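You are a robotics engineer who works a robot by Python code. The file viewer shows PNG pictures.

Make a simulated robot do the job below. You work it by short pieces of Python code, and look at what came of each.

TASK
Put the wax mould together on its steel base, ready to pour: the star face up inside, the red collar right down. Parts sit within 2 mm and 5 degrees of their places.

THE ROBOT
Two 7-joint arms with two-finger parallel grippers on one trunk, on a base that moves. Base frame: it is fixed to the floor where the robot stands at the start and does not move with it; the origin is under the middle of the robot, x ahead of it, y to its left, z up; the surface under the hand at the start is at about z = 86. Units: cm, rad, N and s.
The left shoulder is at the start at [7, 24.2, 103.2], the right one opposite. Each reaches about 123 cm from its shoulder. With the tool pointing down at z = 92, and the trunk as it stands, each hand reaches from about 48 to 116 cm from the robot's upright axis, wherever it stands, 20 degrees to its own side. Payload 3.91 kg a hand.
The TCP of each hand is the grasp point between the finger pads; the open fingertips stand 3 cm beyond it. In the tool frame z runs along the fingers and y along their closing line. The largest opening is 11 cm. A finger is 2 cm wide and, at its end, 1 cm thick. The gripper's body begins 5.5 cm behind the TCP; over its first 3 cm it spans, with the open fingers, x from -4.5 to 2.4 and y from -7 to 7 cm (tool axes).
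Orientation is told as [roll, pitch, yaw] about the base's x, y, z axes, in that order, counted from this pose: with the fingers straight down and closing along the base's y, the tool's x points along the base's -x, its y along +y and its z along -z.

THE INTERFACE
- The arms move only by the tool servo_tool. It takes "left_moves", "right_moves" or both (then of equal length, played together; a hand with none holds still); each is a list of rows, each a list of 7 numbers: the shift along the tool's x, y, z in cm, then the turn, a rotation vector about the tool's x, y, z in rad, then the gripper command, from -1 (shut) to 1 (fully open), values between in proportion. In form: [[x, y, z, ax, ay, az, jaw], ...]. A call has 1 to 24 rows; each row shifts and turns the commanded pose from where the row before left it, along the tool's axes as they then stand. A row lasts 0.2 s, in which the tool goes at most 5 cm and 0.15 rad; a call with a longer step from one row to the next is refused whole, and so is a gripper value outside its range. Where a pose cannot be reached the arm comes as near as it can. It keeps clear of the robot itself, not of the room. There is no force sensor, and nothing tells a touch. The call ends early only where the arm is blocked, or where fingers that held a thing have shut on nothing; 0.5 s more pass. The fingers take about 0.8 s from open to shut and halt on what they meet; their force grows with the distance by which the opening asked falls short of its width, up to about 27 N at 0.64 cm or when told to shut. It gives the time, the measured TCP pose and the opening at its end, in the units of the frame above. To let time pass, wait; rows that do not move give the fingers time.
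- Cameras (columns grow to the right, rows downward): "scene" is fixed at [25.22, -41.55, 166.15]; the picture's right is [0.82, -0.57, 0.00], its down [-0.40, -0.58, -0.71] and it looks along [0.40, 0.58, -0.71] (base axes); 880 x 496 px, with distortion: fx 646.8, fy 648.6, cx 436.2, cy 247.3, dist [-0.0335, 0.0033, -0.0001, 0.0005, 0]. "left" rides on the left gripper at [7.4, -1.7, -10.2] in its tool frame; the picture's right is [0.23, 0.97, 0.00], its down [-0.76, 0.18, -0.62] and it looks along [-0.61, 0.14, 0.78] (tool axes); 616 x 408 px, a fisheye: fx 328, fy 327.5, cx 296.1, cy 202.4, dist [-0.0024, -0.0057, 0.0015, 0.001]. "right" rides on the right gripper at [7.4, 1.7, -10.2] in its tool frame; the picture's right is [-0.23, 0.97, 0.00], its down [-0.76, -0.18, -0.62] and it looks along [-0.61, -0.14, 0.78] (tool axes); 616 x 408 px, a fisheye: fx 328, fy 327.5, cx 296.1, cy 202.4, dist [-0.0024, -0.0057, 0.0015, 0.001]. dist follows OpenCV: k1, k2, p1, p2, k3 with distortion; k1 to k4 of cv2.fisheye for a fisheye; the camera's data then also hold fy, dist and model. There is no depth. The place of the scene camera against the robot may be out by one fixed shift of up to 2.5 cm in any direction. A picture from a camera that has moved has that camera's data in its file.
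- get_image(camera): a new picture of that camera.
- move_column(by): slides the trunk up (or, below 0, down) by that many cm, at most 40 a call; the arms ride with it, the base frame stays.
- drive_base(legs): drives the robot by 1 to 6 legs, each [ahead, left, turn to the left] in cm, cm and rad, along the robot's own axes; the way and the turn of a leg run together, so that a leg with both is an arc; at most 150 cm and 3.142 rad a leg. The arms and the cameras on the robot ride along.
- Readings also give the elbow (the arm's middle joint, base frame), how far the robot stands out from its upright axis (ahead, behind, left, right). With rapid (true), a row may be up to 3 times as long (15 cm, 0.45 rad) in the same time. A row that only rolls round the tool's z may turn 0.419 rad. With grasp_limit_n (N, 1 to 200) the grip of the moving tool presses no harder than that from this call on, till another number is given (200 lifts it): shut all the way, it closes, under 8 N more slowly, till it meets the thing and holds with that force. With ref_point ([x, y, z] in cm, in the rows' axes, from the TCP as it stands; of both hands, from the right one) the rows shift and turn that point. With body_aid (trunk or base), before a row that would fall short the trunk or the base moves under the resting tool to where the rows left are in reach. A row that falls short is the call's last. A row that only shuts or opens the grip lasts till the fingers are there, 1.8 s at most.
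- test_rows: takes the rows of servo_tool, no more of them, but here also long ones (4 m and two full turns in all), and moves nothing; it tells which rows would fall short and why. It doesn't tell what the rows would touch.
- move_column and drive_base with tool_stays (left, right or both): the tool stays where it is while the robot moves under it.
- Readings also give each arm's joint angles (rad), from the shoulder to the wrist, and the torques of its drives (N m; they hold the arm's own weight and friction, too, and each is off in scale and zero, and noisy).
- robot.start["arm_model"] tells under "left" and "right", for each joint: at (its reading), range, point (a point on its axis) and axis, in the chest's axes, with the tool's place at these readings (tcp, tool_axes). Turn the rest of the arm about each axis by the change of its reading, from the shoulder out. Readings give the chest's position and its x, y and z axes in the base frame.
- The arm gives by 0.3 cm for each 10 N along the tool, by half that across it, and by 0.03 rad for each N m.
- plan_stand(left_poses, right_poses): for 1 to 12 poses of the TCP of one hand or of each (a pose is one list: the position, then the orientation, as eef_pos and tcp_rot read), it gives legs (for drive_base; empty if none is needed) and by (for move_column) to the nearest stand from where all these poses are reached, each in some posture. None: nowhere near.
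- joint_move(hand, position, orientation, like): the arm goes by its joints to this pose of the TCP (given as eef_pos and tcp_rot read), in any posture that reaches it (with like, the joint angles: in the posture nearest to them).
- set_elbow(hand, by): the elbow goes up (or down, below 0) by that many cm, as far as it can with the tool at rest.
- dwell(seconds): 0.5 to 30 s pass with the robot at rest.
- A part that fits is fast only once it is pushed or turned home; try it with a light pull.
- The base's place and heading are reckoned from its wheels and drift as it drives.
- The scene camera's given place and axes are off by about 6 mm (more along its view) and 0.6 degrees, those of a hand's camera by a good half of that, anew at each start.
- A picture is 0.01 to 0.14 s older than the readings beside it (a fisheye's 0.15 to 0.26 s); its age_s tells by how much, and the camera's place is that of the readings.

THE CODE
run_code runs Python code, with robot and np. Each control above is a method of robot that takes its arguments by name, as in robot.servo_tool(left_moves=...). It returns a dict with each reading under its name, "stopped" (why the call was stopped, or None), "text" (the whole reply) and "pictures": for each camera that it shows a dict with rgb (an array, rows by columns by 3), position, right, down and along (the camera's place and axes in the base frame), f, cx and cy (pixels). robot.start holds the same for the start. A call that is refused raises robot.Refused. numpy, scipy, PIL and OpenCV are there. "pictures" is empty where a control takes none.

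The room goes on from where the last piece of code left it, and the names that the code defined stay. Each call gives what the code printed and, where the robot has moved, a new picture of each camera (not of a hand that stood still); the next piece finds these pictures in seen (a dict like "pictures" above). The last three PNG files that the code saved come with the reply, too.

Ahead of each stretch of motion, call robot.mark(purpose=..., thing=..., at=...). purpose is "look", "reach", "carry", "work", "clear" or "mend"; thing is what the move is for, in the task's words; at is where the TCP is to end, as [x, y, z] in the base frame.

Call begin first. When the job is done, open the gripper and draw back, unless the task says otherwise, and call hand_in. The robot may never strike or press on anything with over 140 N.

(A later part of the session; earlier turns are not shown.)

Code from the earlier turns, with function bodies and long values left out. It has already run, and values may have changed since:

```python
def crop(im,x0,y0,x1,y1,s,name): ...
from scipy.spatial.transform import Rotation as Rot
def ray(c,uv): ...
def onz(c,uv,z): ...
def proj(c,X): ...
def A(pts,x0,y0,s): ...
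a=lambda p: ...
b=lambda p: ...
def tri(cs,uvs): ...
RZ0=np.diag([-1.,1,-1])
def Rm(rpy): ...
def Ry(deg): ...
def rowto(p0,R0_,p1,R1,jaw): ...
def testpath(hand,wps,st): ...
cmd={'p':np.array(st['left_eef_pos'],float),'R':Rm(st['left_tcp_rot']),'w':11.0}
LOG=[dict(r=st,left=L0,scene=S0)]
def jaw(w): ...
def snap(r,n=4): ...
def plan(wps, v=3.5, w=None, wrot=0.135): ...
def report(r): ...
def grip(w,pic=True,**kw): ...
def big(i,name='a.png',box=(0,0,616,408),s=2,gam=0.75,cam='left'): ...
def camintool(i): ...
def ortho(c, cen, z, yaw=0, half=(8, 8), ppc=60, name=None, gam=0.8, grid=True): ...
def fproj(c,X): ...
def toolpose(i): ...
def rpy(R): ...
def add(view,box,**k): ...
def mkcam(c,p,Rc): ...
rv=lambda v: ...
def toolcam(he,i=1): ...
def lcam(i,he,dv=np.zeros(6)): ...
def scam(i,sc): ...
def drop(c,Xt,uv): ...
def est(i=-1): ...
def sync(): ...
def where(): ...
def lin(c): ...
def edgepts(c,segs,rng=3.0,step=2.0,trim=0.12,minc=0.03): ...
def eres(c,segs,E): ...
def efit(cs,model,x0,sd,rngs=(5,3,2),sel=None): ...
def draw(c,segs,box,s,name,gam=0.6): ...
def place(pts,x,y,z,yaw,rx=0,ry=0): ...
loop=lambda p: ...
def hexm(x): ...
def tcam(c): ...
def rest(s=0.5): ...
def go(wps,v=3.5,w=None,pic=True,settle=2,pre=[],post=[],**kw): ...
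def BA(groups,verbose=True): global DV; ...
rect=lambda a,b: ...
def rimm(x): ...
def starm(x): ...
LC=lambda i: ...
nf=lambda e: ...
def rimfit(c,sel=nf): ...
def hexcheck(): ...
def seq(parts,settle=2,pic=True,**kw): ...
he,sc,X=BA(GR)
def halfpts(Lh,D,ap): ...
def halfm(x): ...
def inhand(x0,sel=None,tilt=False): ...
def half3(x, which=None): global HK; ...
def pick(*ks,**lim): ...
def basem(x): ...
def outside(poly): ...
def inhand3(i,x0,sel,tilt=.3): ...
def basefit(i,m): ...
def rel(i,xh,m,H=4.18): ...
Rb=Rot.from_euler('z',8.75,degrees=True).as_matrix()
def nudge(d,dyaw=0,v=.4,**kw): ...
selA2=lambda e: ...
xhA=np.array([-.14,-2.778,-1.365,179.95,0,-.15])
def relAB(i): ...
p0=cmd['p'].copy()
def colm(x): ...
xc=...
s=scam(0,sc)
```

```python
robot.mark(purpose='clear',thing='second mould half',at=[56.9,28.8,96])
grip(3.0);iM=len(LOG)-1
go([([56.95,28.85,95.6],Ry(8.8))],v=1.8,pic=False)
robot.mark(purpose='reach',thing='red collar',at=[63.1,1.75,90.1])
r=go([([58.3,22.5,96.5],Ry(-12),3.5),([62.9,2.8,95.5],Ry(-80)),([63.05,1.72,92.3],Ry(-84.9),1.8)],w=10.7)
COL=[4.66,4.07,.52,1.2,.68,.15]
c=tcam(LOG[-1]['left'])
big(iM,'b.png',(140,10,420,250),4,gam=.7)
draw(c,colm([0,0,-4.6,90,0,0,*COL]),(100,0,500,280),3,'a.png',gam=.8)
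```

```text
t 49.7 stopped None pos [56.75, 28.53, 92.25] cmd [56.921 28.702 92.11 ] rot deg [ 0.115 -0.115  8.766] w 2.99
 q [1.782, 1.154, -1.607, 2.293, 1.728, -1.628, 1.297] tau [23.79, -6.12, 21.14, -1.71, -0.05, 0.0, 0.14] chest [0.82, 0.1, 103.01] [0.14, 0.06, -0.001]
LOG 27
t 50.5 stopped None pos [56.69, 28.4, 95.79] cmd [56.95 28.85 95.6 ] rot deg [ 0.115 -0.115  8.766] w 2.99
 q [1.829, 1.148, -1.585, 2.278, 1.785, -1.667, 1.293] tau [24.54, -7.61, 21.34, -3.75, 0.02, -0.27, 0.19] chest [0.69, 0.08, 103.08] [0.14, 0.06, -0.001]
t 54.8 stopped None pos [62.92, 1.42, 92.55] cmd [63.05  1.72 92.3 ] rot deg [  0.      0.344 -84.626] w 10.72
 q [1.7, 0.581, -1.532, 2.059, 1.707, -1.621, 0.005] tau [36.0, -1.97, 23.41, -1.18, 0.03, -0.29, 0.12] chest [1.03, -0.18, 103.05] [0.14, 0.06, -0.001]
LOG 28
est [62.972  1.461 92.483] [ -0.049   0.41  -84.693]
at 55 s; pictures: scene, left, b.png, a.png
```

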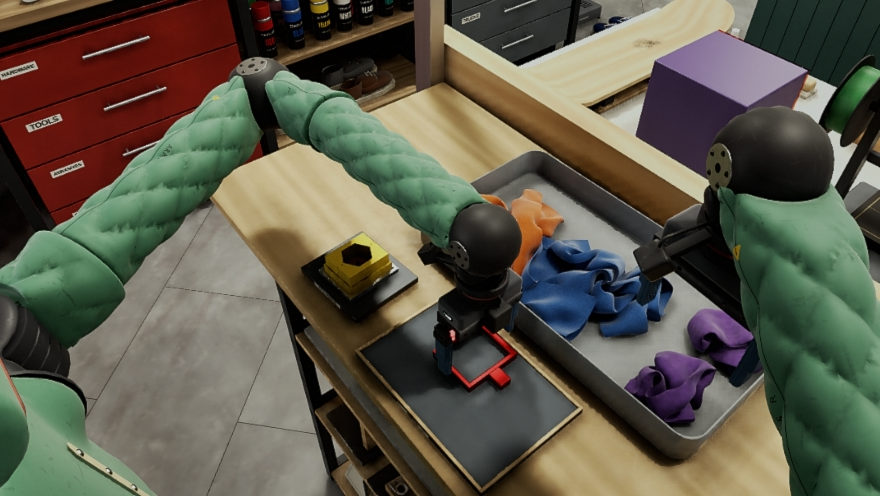

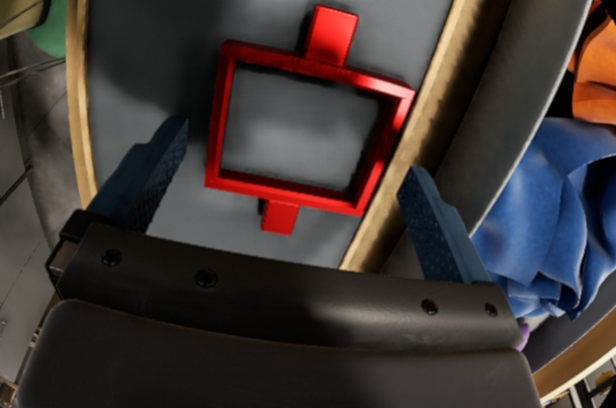

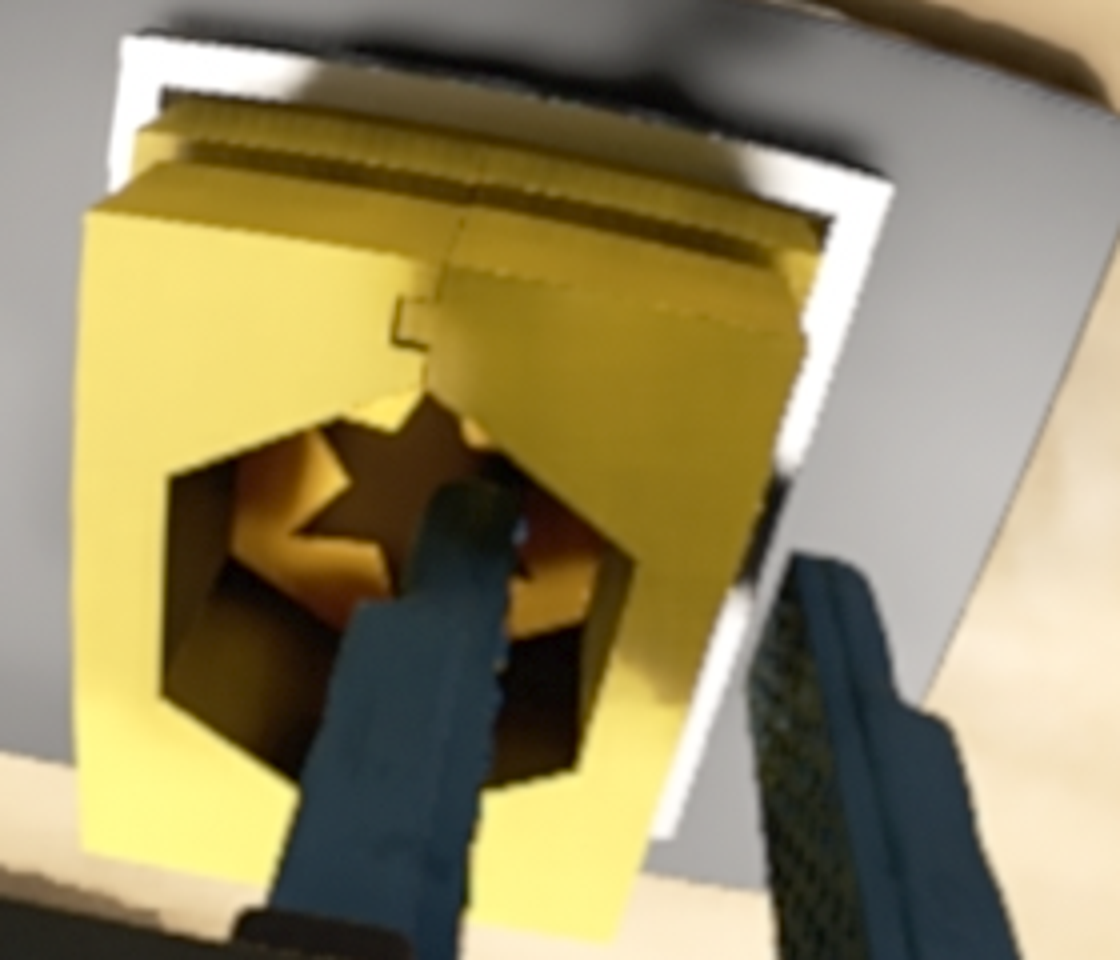

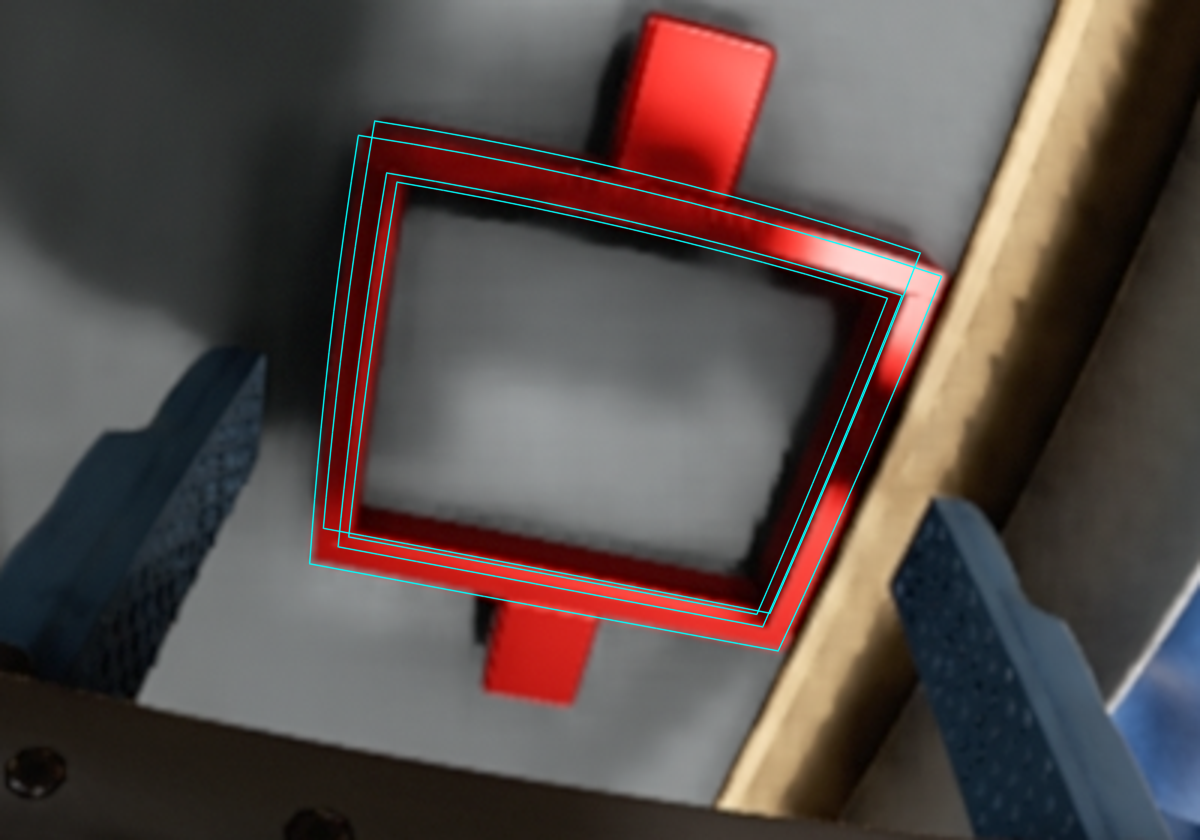

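```python
go([([63.12,1.66,89.88],Ry(-84.9))],v=1.0,pic=False)
grip(0)
c=tcam(LOG[-1]['left'])
big(len(LOG)-1,'a.png',(150,10,470,270),4,gam=.55)
big(28,'b.png',(195,30,425,240),6,gam=.5)
```

```text
t 55.8 stopped None pos [63.14, 1.53, 90.28] cmd [63.12  1.66 89.88] rot deg [  0.286   0.573 -84.569] w 10.72
 q [1.684, 0.583, -1.56, 2.065, 1.676, -1.595, 0.005] tau [33.53, -1.6, 21.87, 0.17, 0.09, 0.07, 0.21] chest [0.99, -0.17, 103.0] [0.14, 0.06, -0.001]
t 56.9 stopped None pos [63.03, 1.41, 90.21] cmd [63.12  1.66 89.88] rot deg [  0.458   0.172 -85.027] w 9.25
 q [1.682, 0.585, -1.559, 2.066, 1.67, -1.592, 0.0] tau [32.93, -0.71, 21.04, 0.23, 0.33, -0.09, 0.17] chest [1.04, -0.19, 102.99] [0.14, 0.06, -0.001]
LOG 29
at 57 s; pictures: scene, left, a.png, b.png
```

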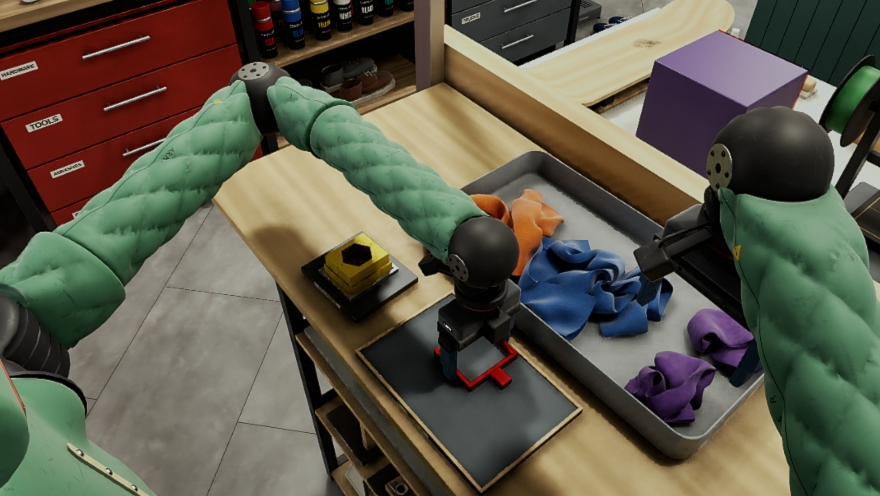

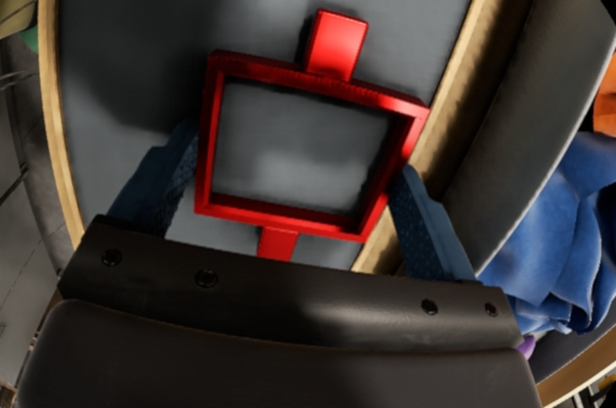

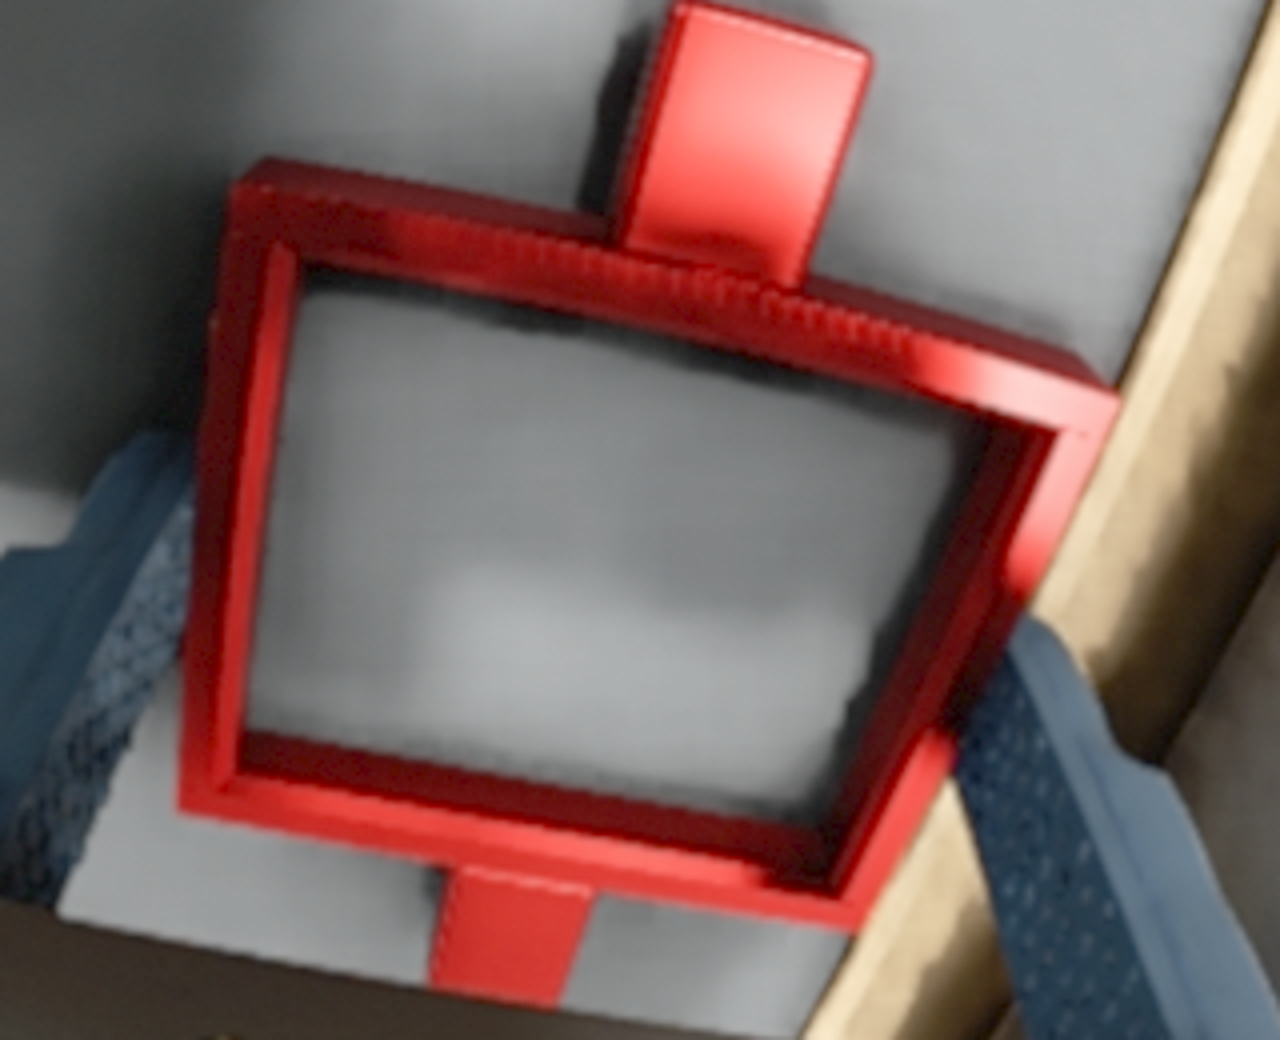

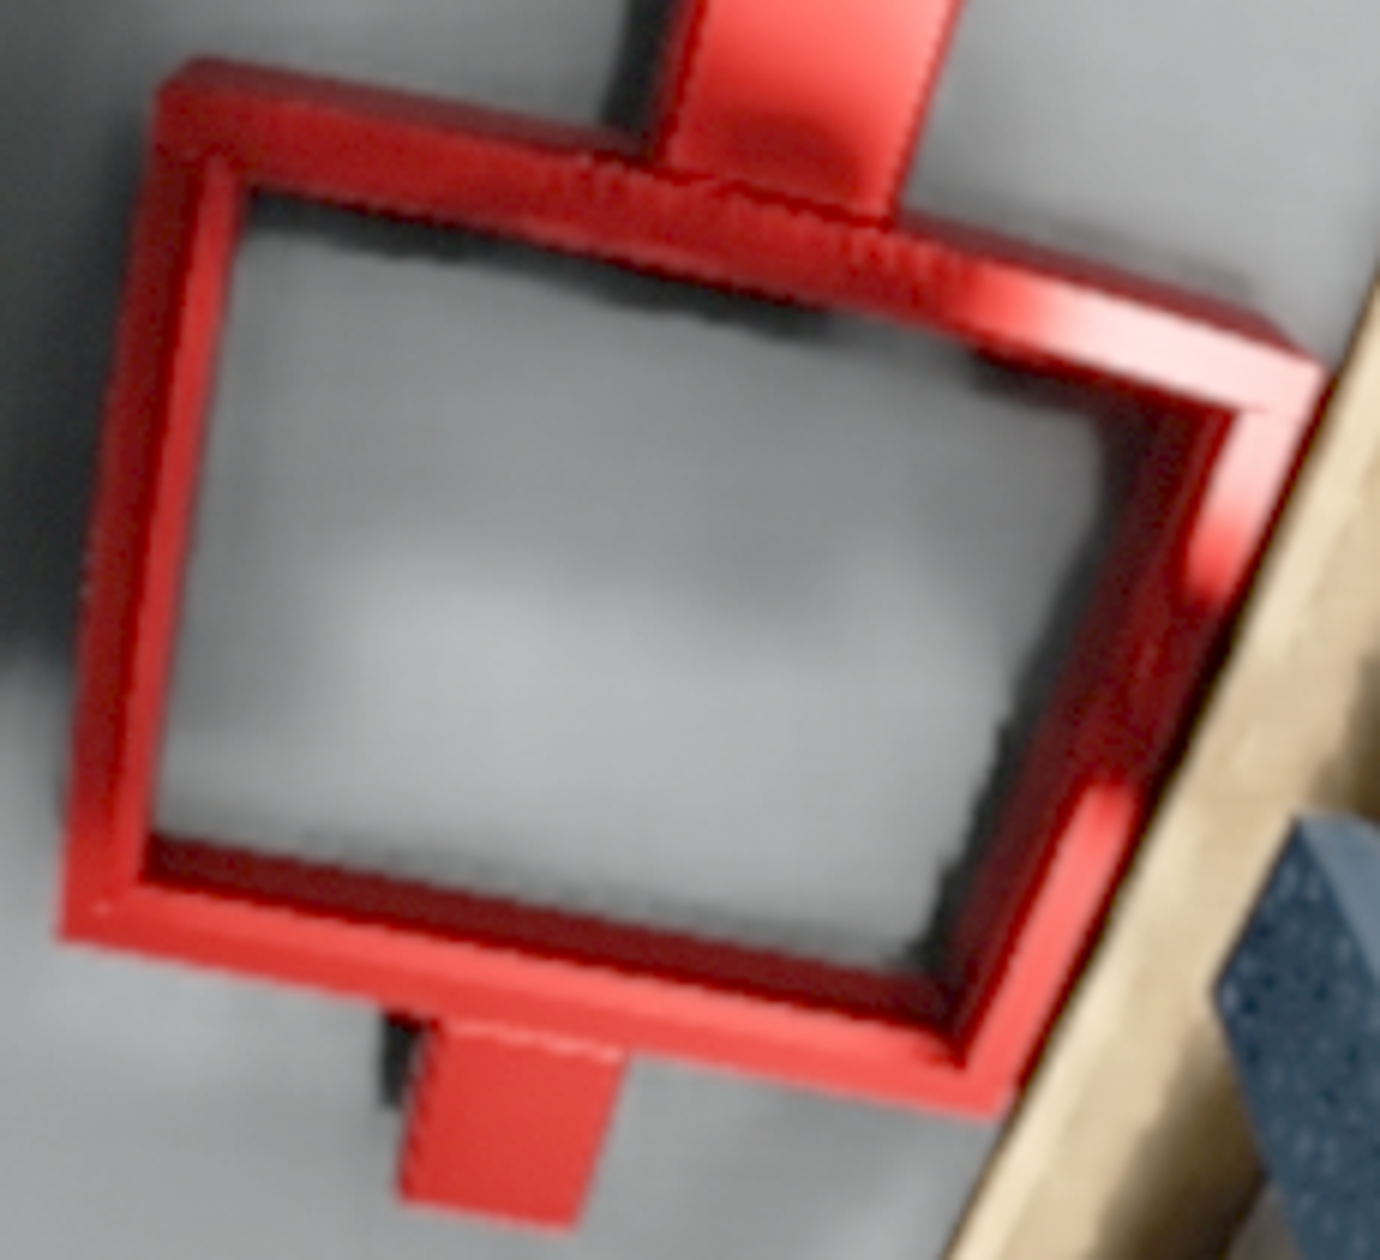

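```python
robot.mark(purpose='carry',thing='red collar',at=[57.1,25.8,92.7])
r=go([([62.9,2.0,93],Ry(-84.9),2.3),([61.5,7,96.8],Ry(-84)),([57.6,23.5,97.6],Ry(-81.8)),([57.05,25.9,96.7],Ry(-81.5),2),([57.05,25.9,95.35],Ry(-81.5),1)])
big(len(LOG)-1,'a.png',(150,0,470,270),4,gam=.6)
big(len(LOG)-1,'b.png',(290,210,430,330),8,gam=0.6,cam='scene')
```

```text
t 60.7 stopped None pos [57.07, 25.71, 95.52] cmd [57.05 25.9  95.35] rot deg [  0.172   0.115 -81.417] w 9.25
 q [1.738, 1.089, -1.487, 2.276, 1.768, -1.695, -0.22] tau [26.01, -4.59, 21.24, -2.63, -0.03, -0.12, 0.23] chest [0.83, 0.08, 103.14] [0.14, 0.06, -0.001]
LOG 30
est [57.108 25.703 95.553] [  0.152   0.127 -81.45 ]
at 61 s; pictures: scene, left, a.png, b.png
```

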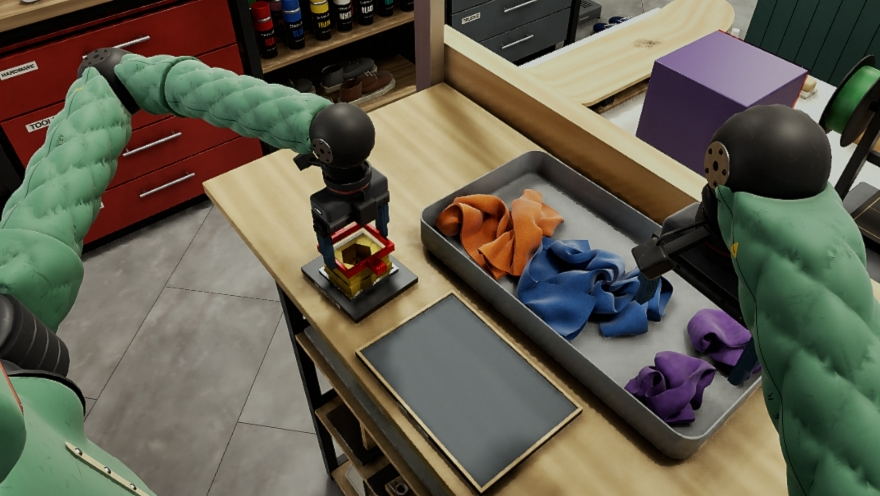

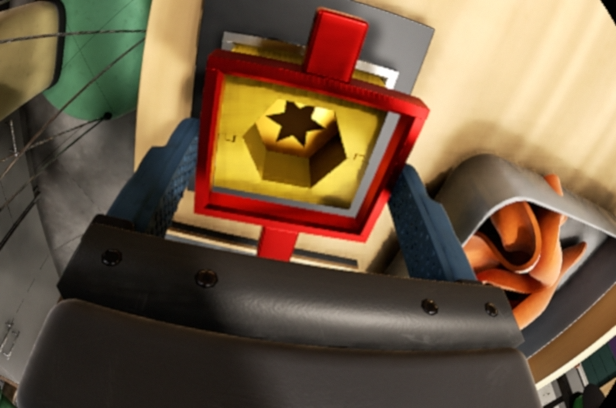

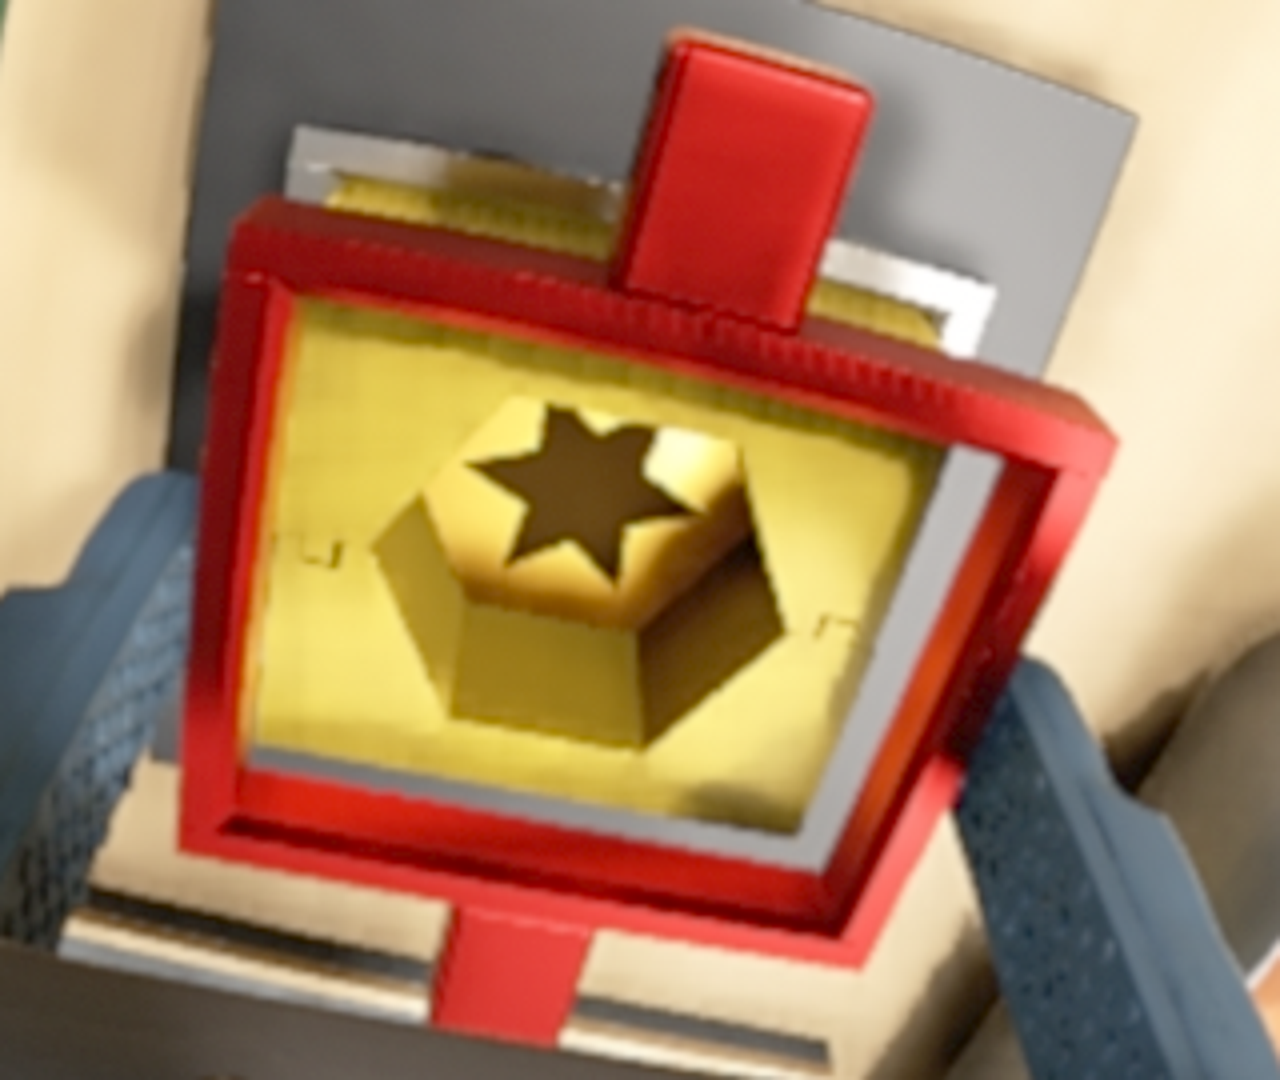

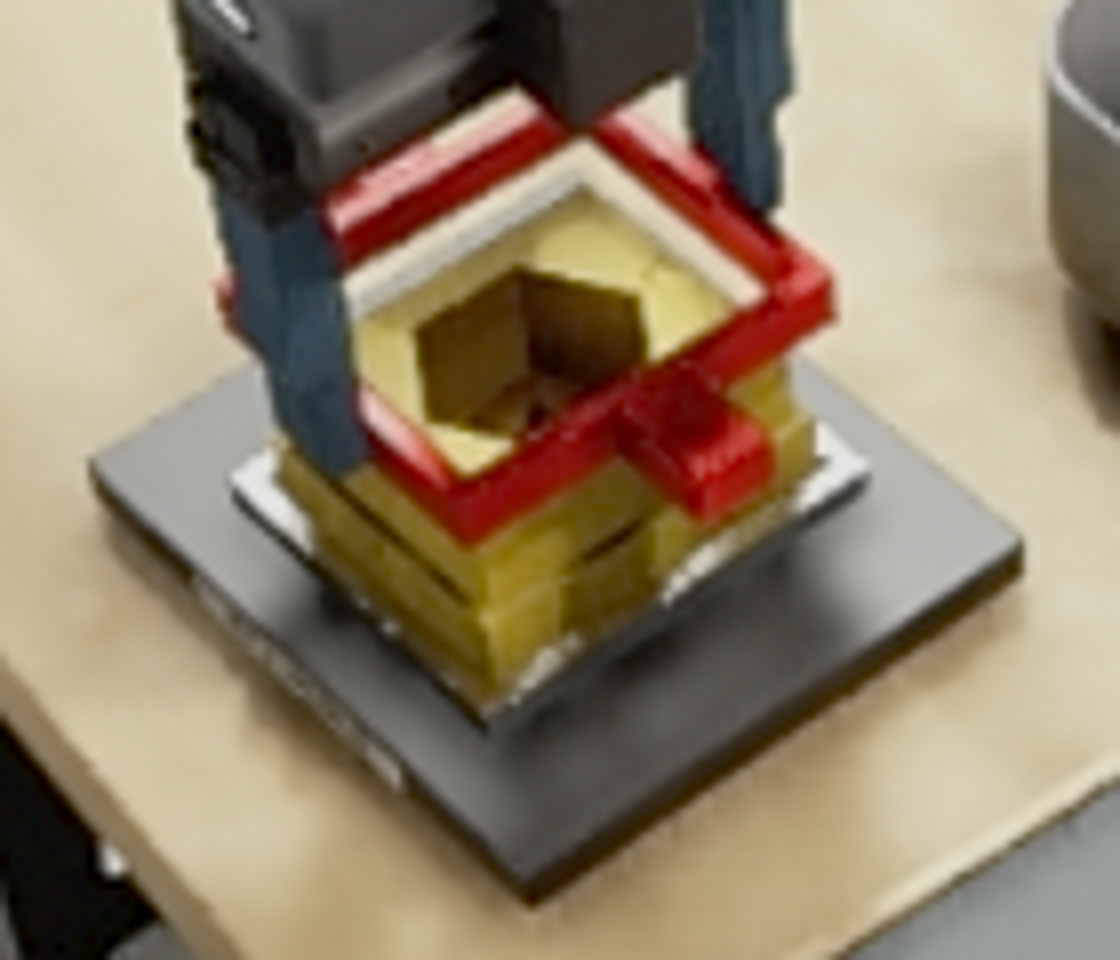

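```python
def colm2(x):
    f=lambda pts,dz:place(np.c_[pts,np.full(4,dz)],*x[:6]);a_,b_,t,ch,H=x[6:11]
    return loop(f(rect(a_,b_),0))+loop(f(rect(a_,b_),-H))+loop(f(rect(a_-t,b_-t),-ch))+loop(f(rect(a_-t,b_-t),-x[11]))
notab=lambda t:abs(t-.5)>.17
selC=lambda e:e[0] in(1,3,8,13,14,15) or (e[0] in(2,4) and notab(e[1]))
def chroma(c):
    d=dict(c);r=c['rgb'].astype(float);d['rgb']=np.stack([r[...,1],r[...,1],np.clip(r[...,0]-r[...,1],0,255)],-1);return d
c=tcam(LOG[30]['left'])
for i in (29,30):
    xC=efit([chroma(tcam(LOG[i]['left']))],colm2,[0,0,-2.35,90,0,0,4.66,4.07,.7,.2,1.2,1.0],[1,1,1,2,2,.5,1e-4,.01,.1,.03,.03,.2],rngs=(4,2,1.5),sel=[selC])
def mouldm(x):
    f=lambda pts:place(pts,*x[:6]);t=np.radians(np.arange(6)*60)
    return loop(f(rect(3.9,3.315)))+loop(f(np.c_[np.cos(t),np.sin(t)]*2.695))
selM=lambda e:e[0] in(2,3,4,7,8,9) and not(e[0]==3 and e[1]>.8)
def relCM(i,xC):
    c=tcam(LOG[i]['left']);p,R=est(i);Rh=R@RZ0
    e=Rot.from_matrix(Rh.T@Rot.from_euler('z',8.6,degrees=True).as_matrix()).as_euler('xyz',degrees=True)
    xM=efit([c],mouldm,[*(Rh.T@(np.array([57.0,25.7,91.2])-p)),e[2],e[0],e[1]],[1,1,1,3,.03,.03],rngs=(4,2,1.2),sel=[selM])
    E=lambda x:Rot.from_euler('xyz',[x[4],x[5],x[3]],degrees=True).as_matrix()
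    t=E(xM).T@(xC[:3]-xM[:3]);Rr=E(xM).T@E(xC)
    print('collar rel mould top',t,'bottom',t-1.2*Rr[:,2],'rpy',Rot.from_matrix(Rr).as_euler('xyz',degrees=True));return xM
xM=relCM(30,xC)
draw(c,colm2(xC)+mouldm(xM),(180,30,440,260),5,'a.png')
s=scam(30,sc)
sM=efit([s],mouldm,[57.1,25.84,91.2,8.6,0,0],[1,1,1e-3,.1,.01,.01],rngs=(1.5,1.2),sel=[lambda e:e[0] in(0,3,4,5,6)])
sC=efit([chroma(s)],colm2,[57.1,25.8,91.2+xC[2]-xM[2],8.6,0,0,*xC[6:]],[1,1,1e-3,.1,.01,.01]+[1e-4]*6,rngs=(2,1.2),sel=[lambda e:e[0] in(12,15,10) or (e[0]==6 and abs(e[1]-.5)>.25) or (e[0]==9 and e[1]>.5)or (e[0]==0 and .3<e[1]<.7)])
print(Rb.T@(sC[:3]-sM[:3]))
```

```text
fit [-0.068  0.045 -2.263 89.789  0.727  0.457  4.66   4.072  0.537 -0.324
  1.244  1.343] sd [0.013 0.003 0.007 0.041 0.164 0.094 0.    0.008 0.005 0.054 0.057 0.01 ] n [347] med 0.1
fit [-0.022  0.035 -2.374 89.626 -0.18   0.976  4.66   4.076  0.51  -0.437
  1.284  1.423] sd [0.016 0.003 0.007 0.039 0.155 0.104 0.    0.011 0.005 0.075 0.091 0.012] n [422] med 0.2
fit [ 0.271 -0.145 -4.402 90.693 -0.116  0.124] sd [0.013 0.005 0.017 0.085 0.032 0.046] n [160] med 0.11
collar rel mould top [0.18  0.287 2.029] bottom [0.162 0.286 0.83 ] rpy [-0.062  0.854 -1.065]
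fit [57.186 25.812 91.2    8.608 -0.    -0.   ] sd [0.02  0.015 0.001 0.099 0.01  0.01 ] n [39] med 0.11
fit [57.278 25.706 93.228  8.588 -0.001 -0.     4.66   4.076  0.51  -0.437
  1.284  1.423] sd [0.015 0.017 0.001 0.098 0.01  0.01  0.    0.    0.    0.    0.    0.   ] n [47] med 0.17
[ 0.075 -0.119  2.028]
at 61 s; pictures: a.png
```

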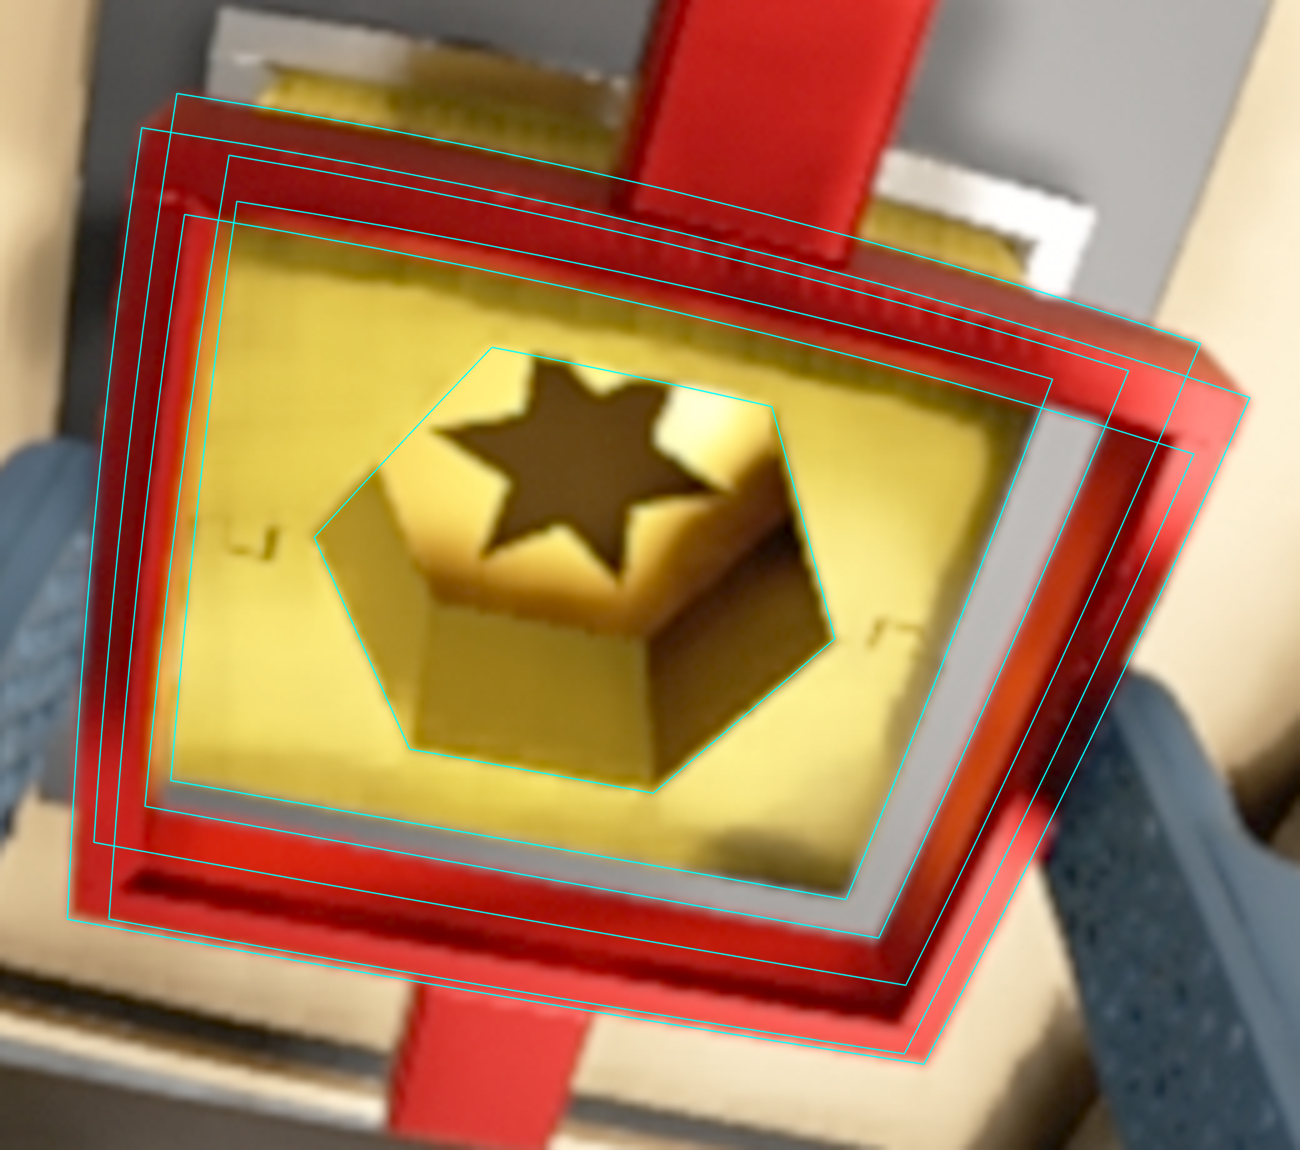

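```python
def colm2(x):
    f=lambda pts,dz:place(np.c_[pts,np.full(4,dz)],*x[:6]);a_,b_,t,ch,H,t2=x[6:12]
    return loop(f(rect(a_,b_),0))+loop(f(rect(a_,b_),-H))+loop(f(rect(a_-t,b_-t),-ch))+loop(f(rect(a_-t2,b_-t2),-H))
def green(c):
    d=dict(c);r=c['rgb'].astype(float);d['rgb']=np.stack([r[...,1]]*3,-1);return d
for i,z in ((28,-4.6),(29,-2.3),(30,-2.3)):
    xC=efit([chroma(tcam(LOG[i]['left']))],colm2,[0,0.04,z,90,0,0,4.66,4.07,.7,.15,1.2,.45],[1,1,1,2,2,.1,1e-4,.001,.1,.001,.1,.2],rngs=(4,2,1.5),sel=[selC])
xM=relCM(30,xC)
draw(c,colm2(xC)+mouldm(xM),(180,30,440,260),5,'a.png')
selS=lambda e:e[0] in(12,15,10) or (e[0]==6 and abs(e[1]-.5)>.25) or (e[0] in(9,5) and e[1]>.65)or (e[0]==0 and .25<e[1]<.7) or (e[0]==3 and .5<e[1]<.85)
sC=efit([chroma(s)],colm2,[57.2,26,91.2+xC[2]-xM[2],8,0,0,*xC[6:]],[1,1,1e-3,2,.01,.01]+[1e-4]*6,rngs=(2,1.2),sel=[selS])
print(Rb.T@(sC[:3]-sM[:3]))
draw(s,colm2(sC)+mouldm(sM),(310,215,400,305),12,'b.png')
```

```text
fit [-0.069  0.058 -4.575 89.966  0.067 -0.217  4.66   4.069  0.69   0.15
  1.337  0.572] sd [0.005 0.003 0.007 0.042 0.091 0.111 0.    0.001 0.005 0.001 0.013 0.005] n [329] med 0.11
fit [-0.039  0.043 -2.274 89.814  0.94   0.353  4.66   4.07   0.669  0.15
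  1.35   0.533] sd [0.004 0.003 0.006 0.041 0.067 0.092 0.    0.001 0.004 0.001 0.01  0.005] n [344] med 0.11
fit [ 0.012  0.031 -2.388 89.652  0.04   0.807  4.66   4.07   0.663  0.15
  1.427  0.505] sd [0.004 0.003 0.007 0.038 0.079 0.099 0.    0.001 0.004 0.001 0.012 0.005] n [415] med 0.2
fit [ 0.271 -0.145 -4.402 90.693 -0.116  0.124] sd [0.013 0.005 0.017 0.085 0.032 0.046] n [160] med 0.11
collar rel mould top [0.175 0.254 2.016] bottom [0.161 0.257 0.816] rpy [ 0.158  0.684 -1.04 ]
fit [57.262 26.11  93.215  8.596  0.001  0.002  4.66   4.07   0.663  0.15
  1.427  0.505] sd [0.015 0.013 0.001 0.286 0.01  0.01  0.    0.    0.    0.    0.    0.   ] n [71] med 0.22
[0.121 0.283 2.015]
at 61 s; pictures: a.png, b.png
```

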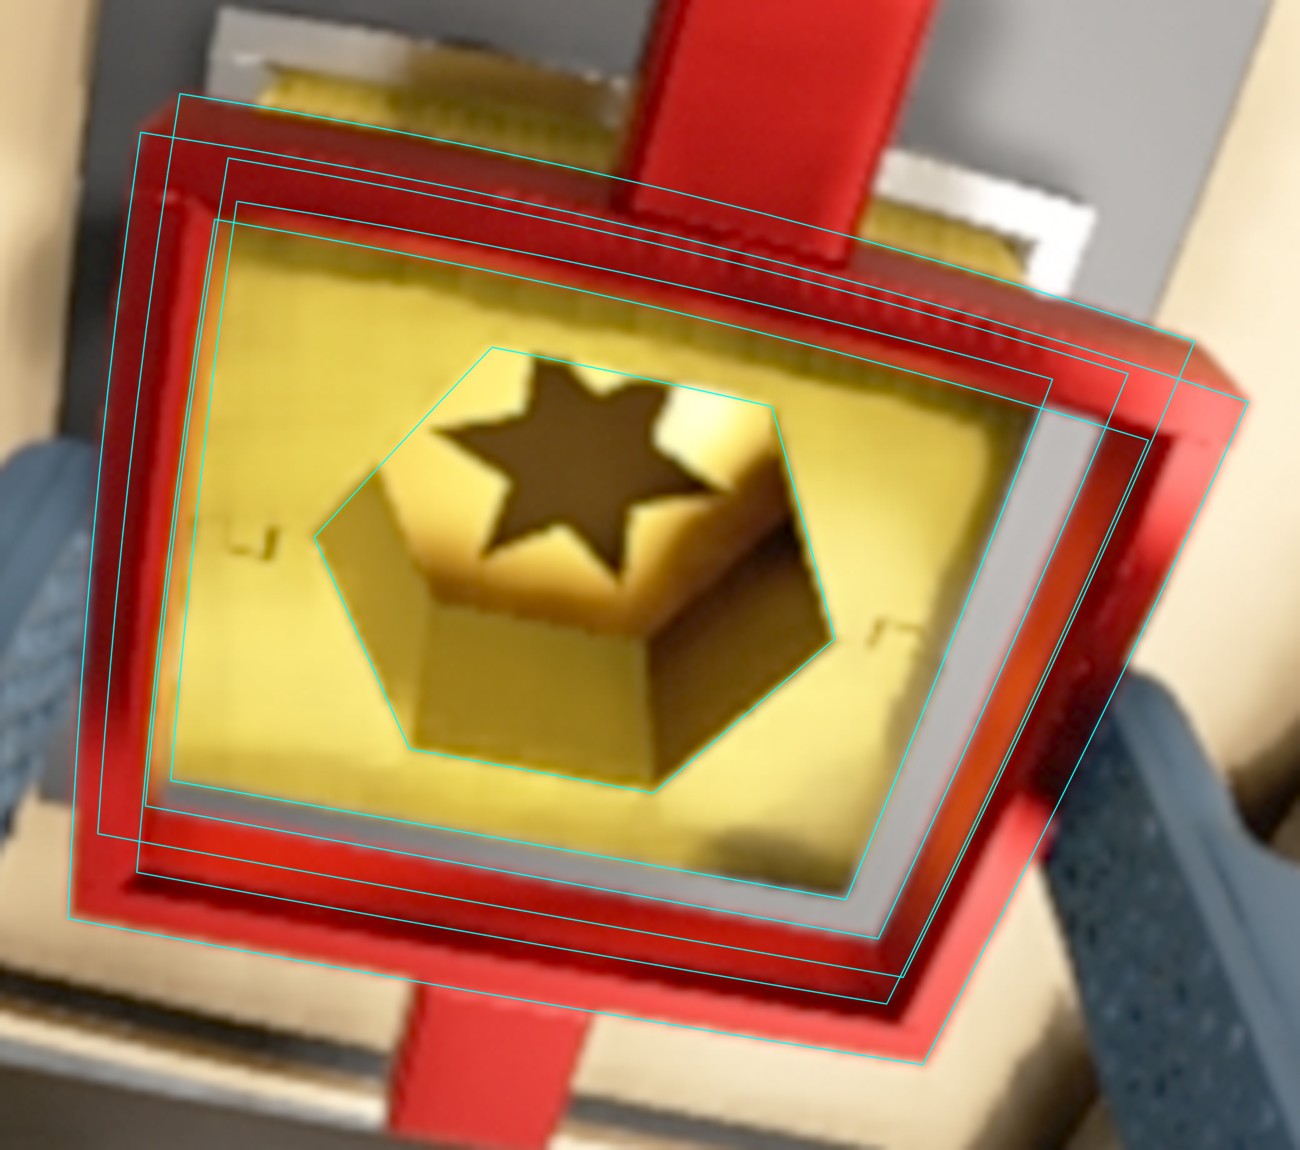

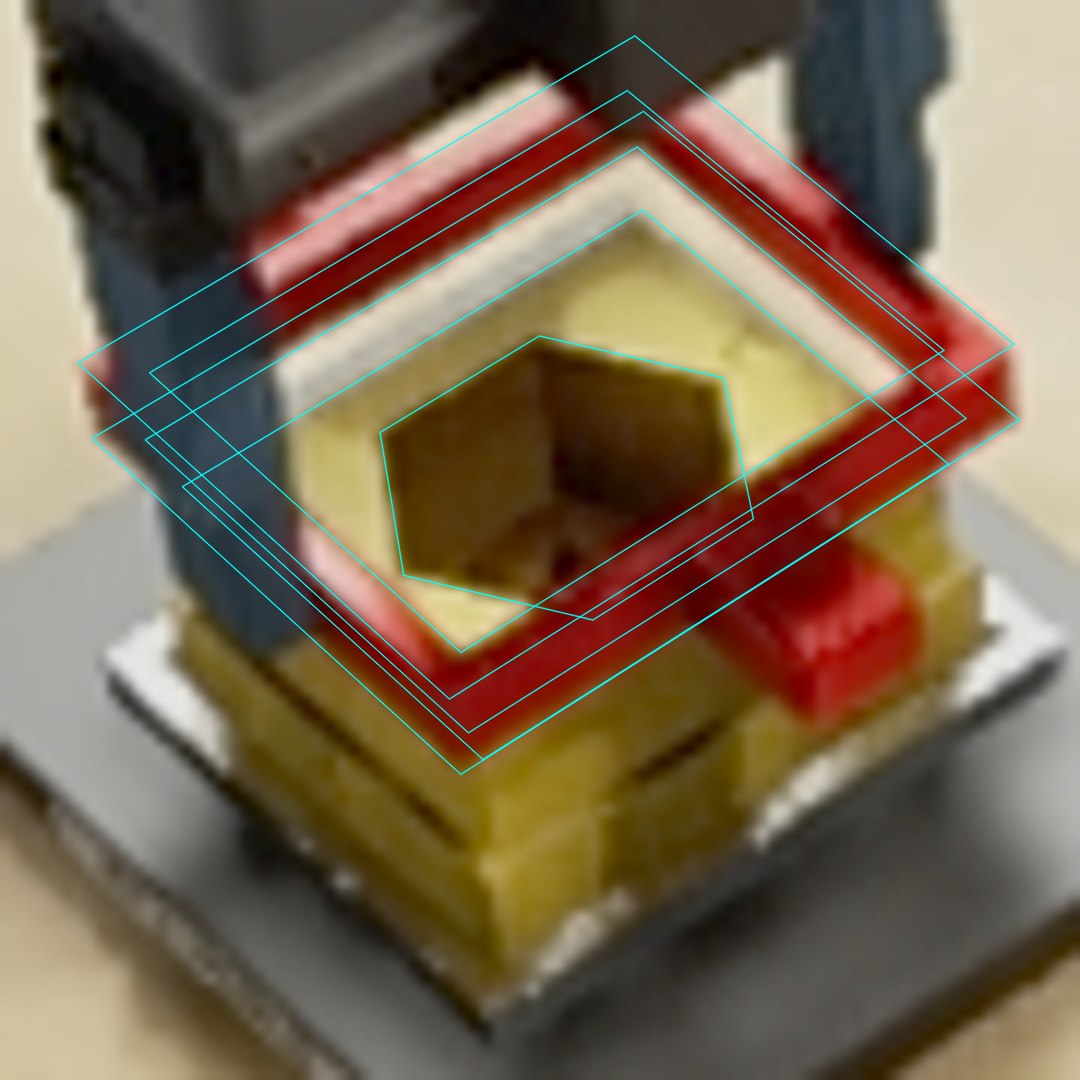

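```python
xCh=np.array([-.02,.04,-2.32,89.78,.4,.4,*xC[6:]])
nudge([-.17,-.27,-.55],.65,v=.3)
relCM(-1,xCh);
big(len(LOG)-1,'a.png',(180,30,440,260),5,gam=.6)
```

```text
t 62.1 stopped None pos [56.81, 25.5, 94.86] cmd [56.923 25.607 94.8  ] rot deg [  0.057   0.115 -81.016] w 9.25
 q [1.73, 1.086, -1.491, 2.283, 1.761, -1.688, -0.204] tau [25.77, -4.92, 21.95, -3.4, -0.04, -0.2, 0.2] chest [0.83, 0.08, 103.14] [0.14, 0.06, -0.001]
LOG 31
est [56.89  25.47  94.889] [  0.09    0.114 -81.067]
fit [-0.049  0.192 -3.801 89.966 -0.101  0.078] sd [0.011 0.005 0.014 0.083 0.034 0.032] n [165] med 0.11
collar rel mould top [-0.154 -0.032  1.481] bottom [-0.161 -0.021  0.281] rpy [ 0.502  0.323 -0.185]
at 62 s; pictures: scene, left, a.png
```

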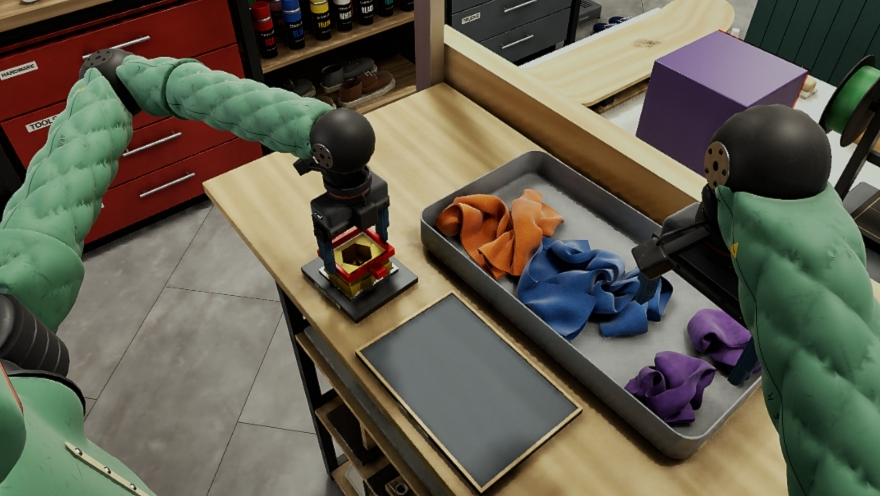

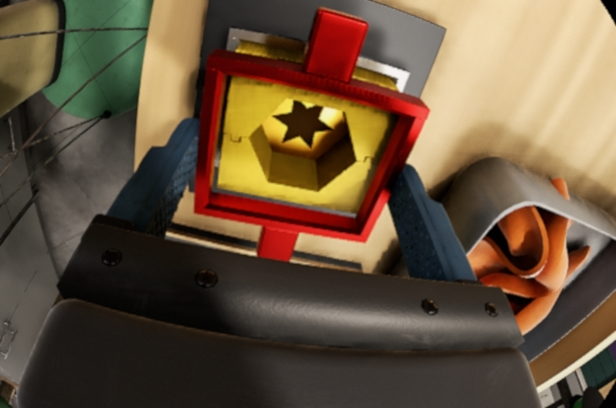

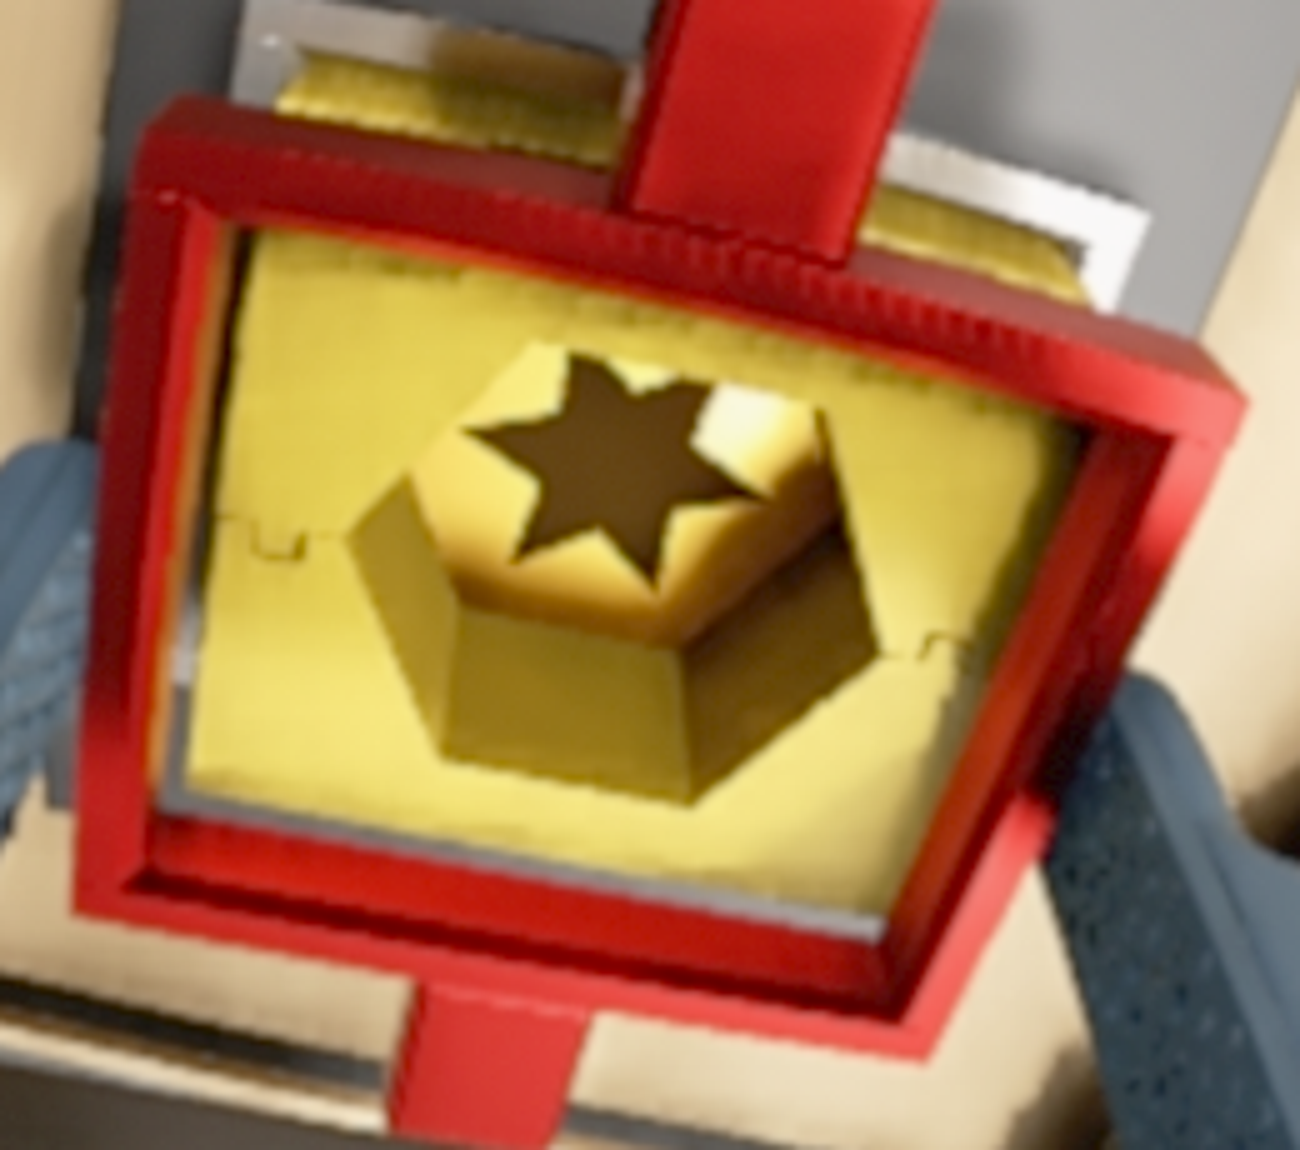

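```python
p0=cmd['p'].copy()
go([(p0+Rb@[.13,.02,-.1],cmd['R'],.2),(p0+Rb@[.13,.02,-1.2],cmd['R'],.4)])
selM=lambda e:e[0] in(4,6,7,8,9)
relCM(-1,xCh);
big(len(LOG)-1,'a.png',(180,30,440,260),5,gam=.6)
```

```text
t 63.6 stopped None pos [56.9, 25.53, 93.74] cmd [57.048 25.647 93.6  ] rot deg [  0.115   0.229 -81.016] w 9.25
 q [1.71, 1.089, -1.497, 2.286, 1.738, -1.676, -0.206] tau [26.65, -3.62, 22.06, -1.7, 0.02, -0.15, 0.17] chest [0.84, 0.08, 103.14] [0.14, 0.06, -0.001]
LOG 32
est [56.956 25.483 93.731] [  0.072   0.189 -81.029]
fit [-0.042 -0.029 -2.562 89.878 -0.181  0.069] sd [0.008 0.003 0.011 0.187 0.031 0.03 ] n [89] med 0.11
collar rel mould top [ 0.068 -0.023  0.242] bottom [ 0.061 -0.011 -0.958] rpy [ 0.581  0.331 -0.097]
at 64 s; pictures: scene, left, a.png
```

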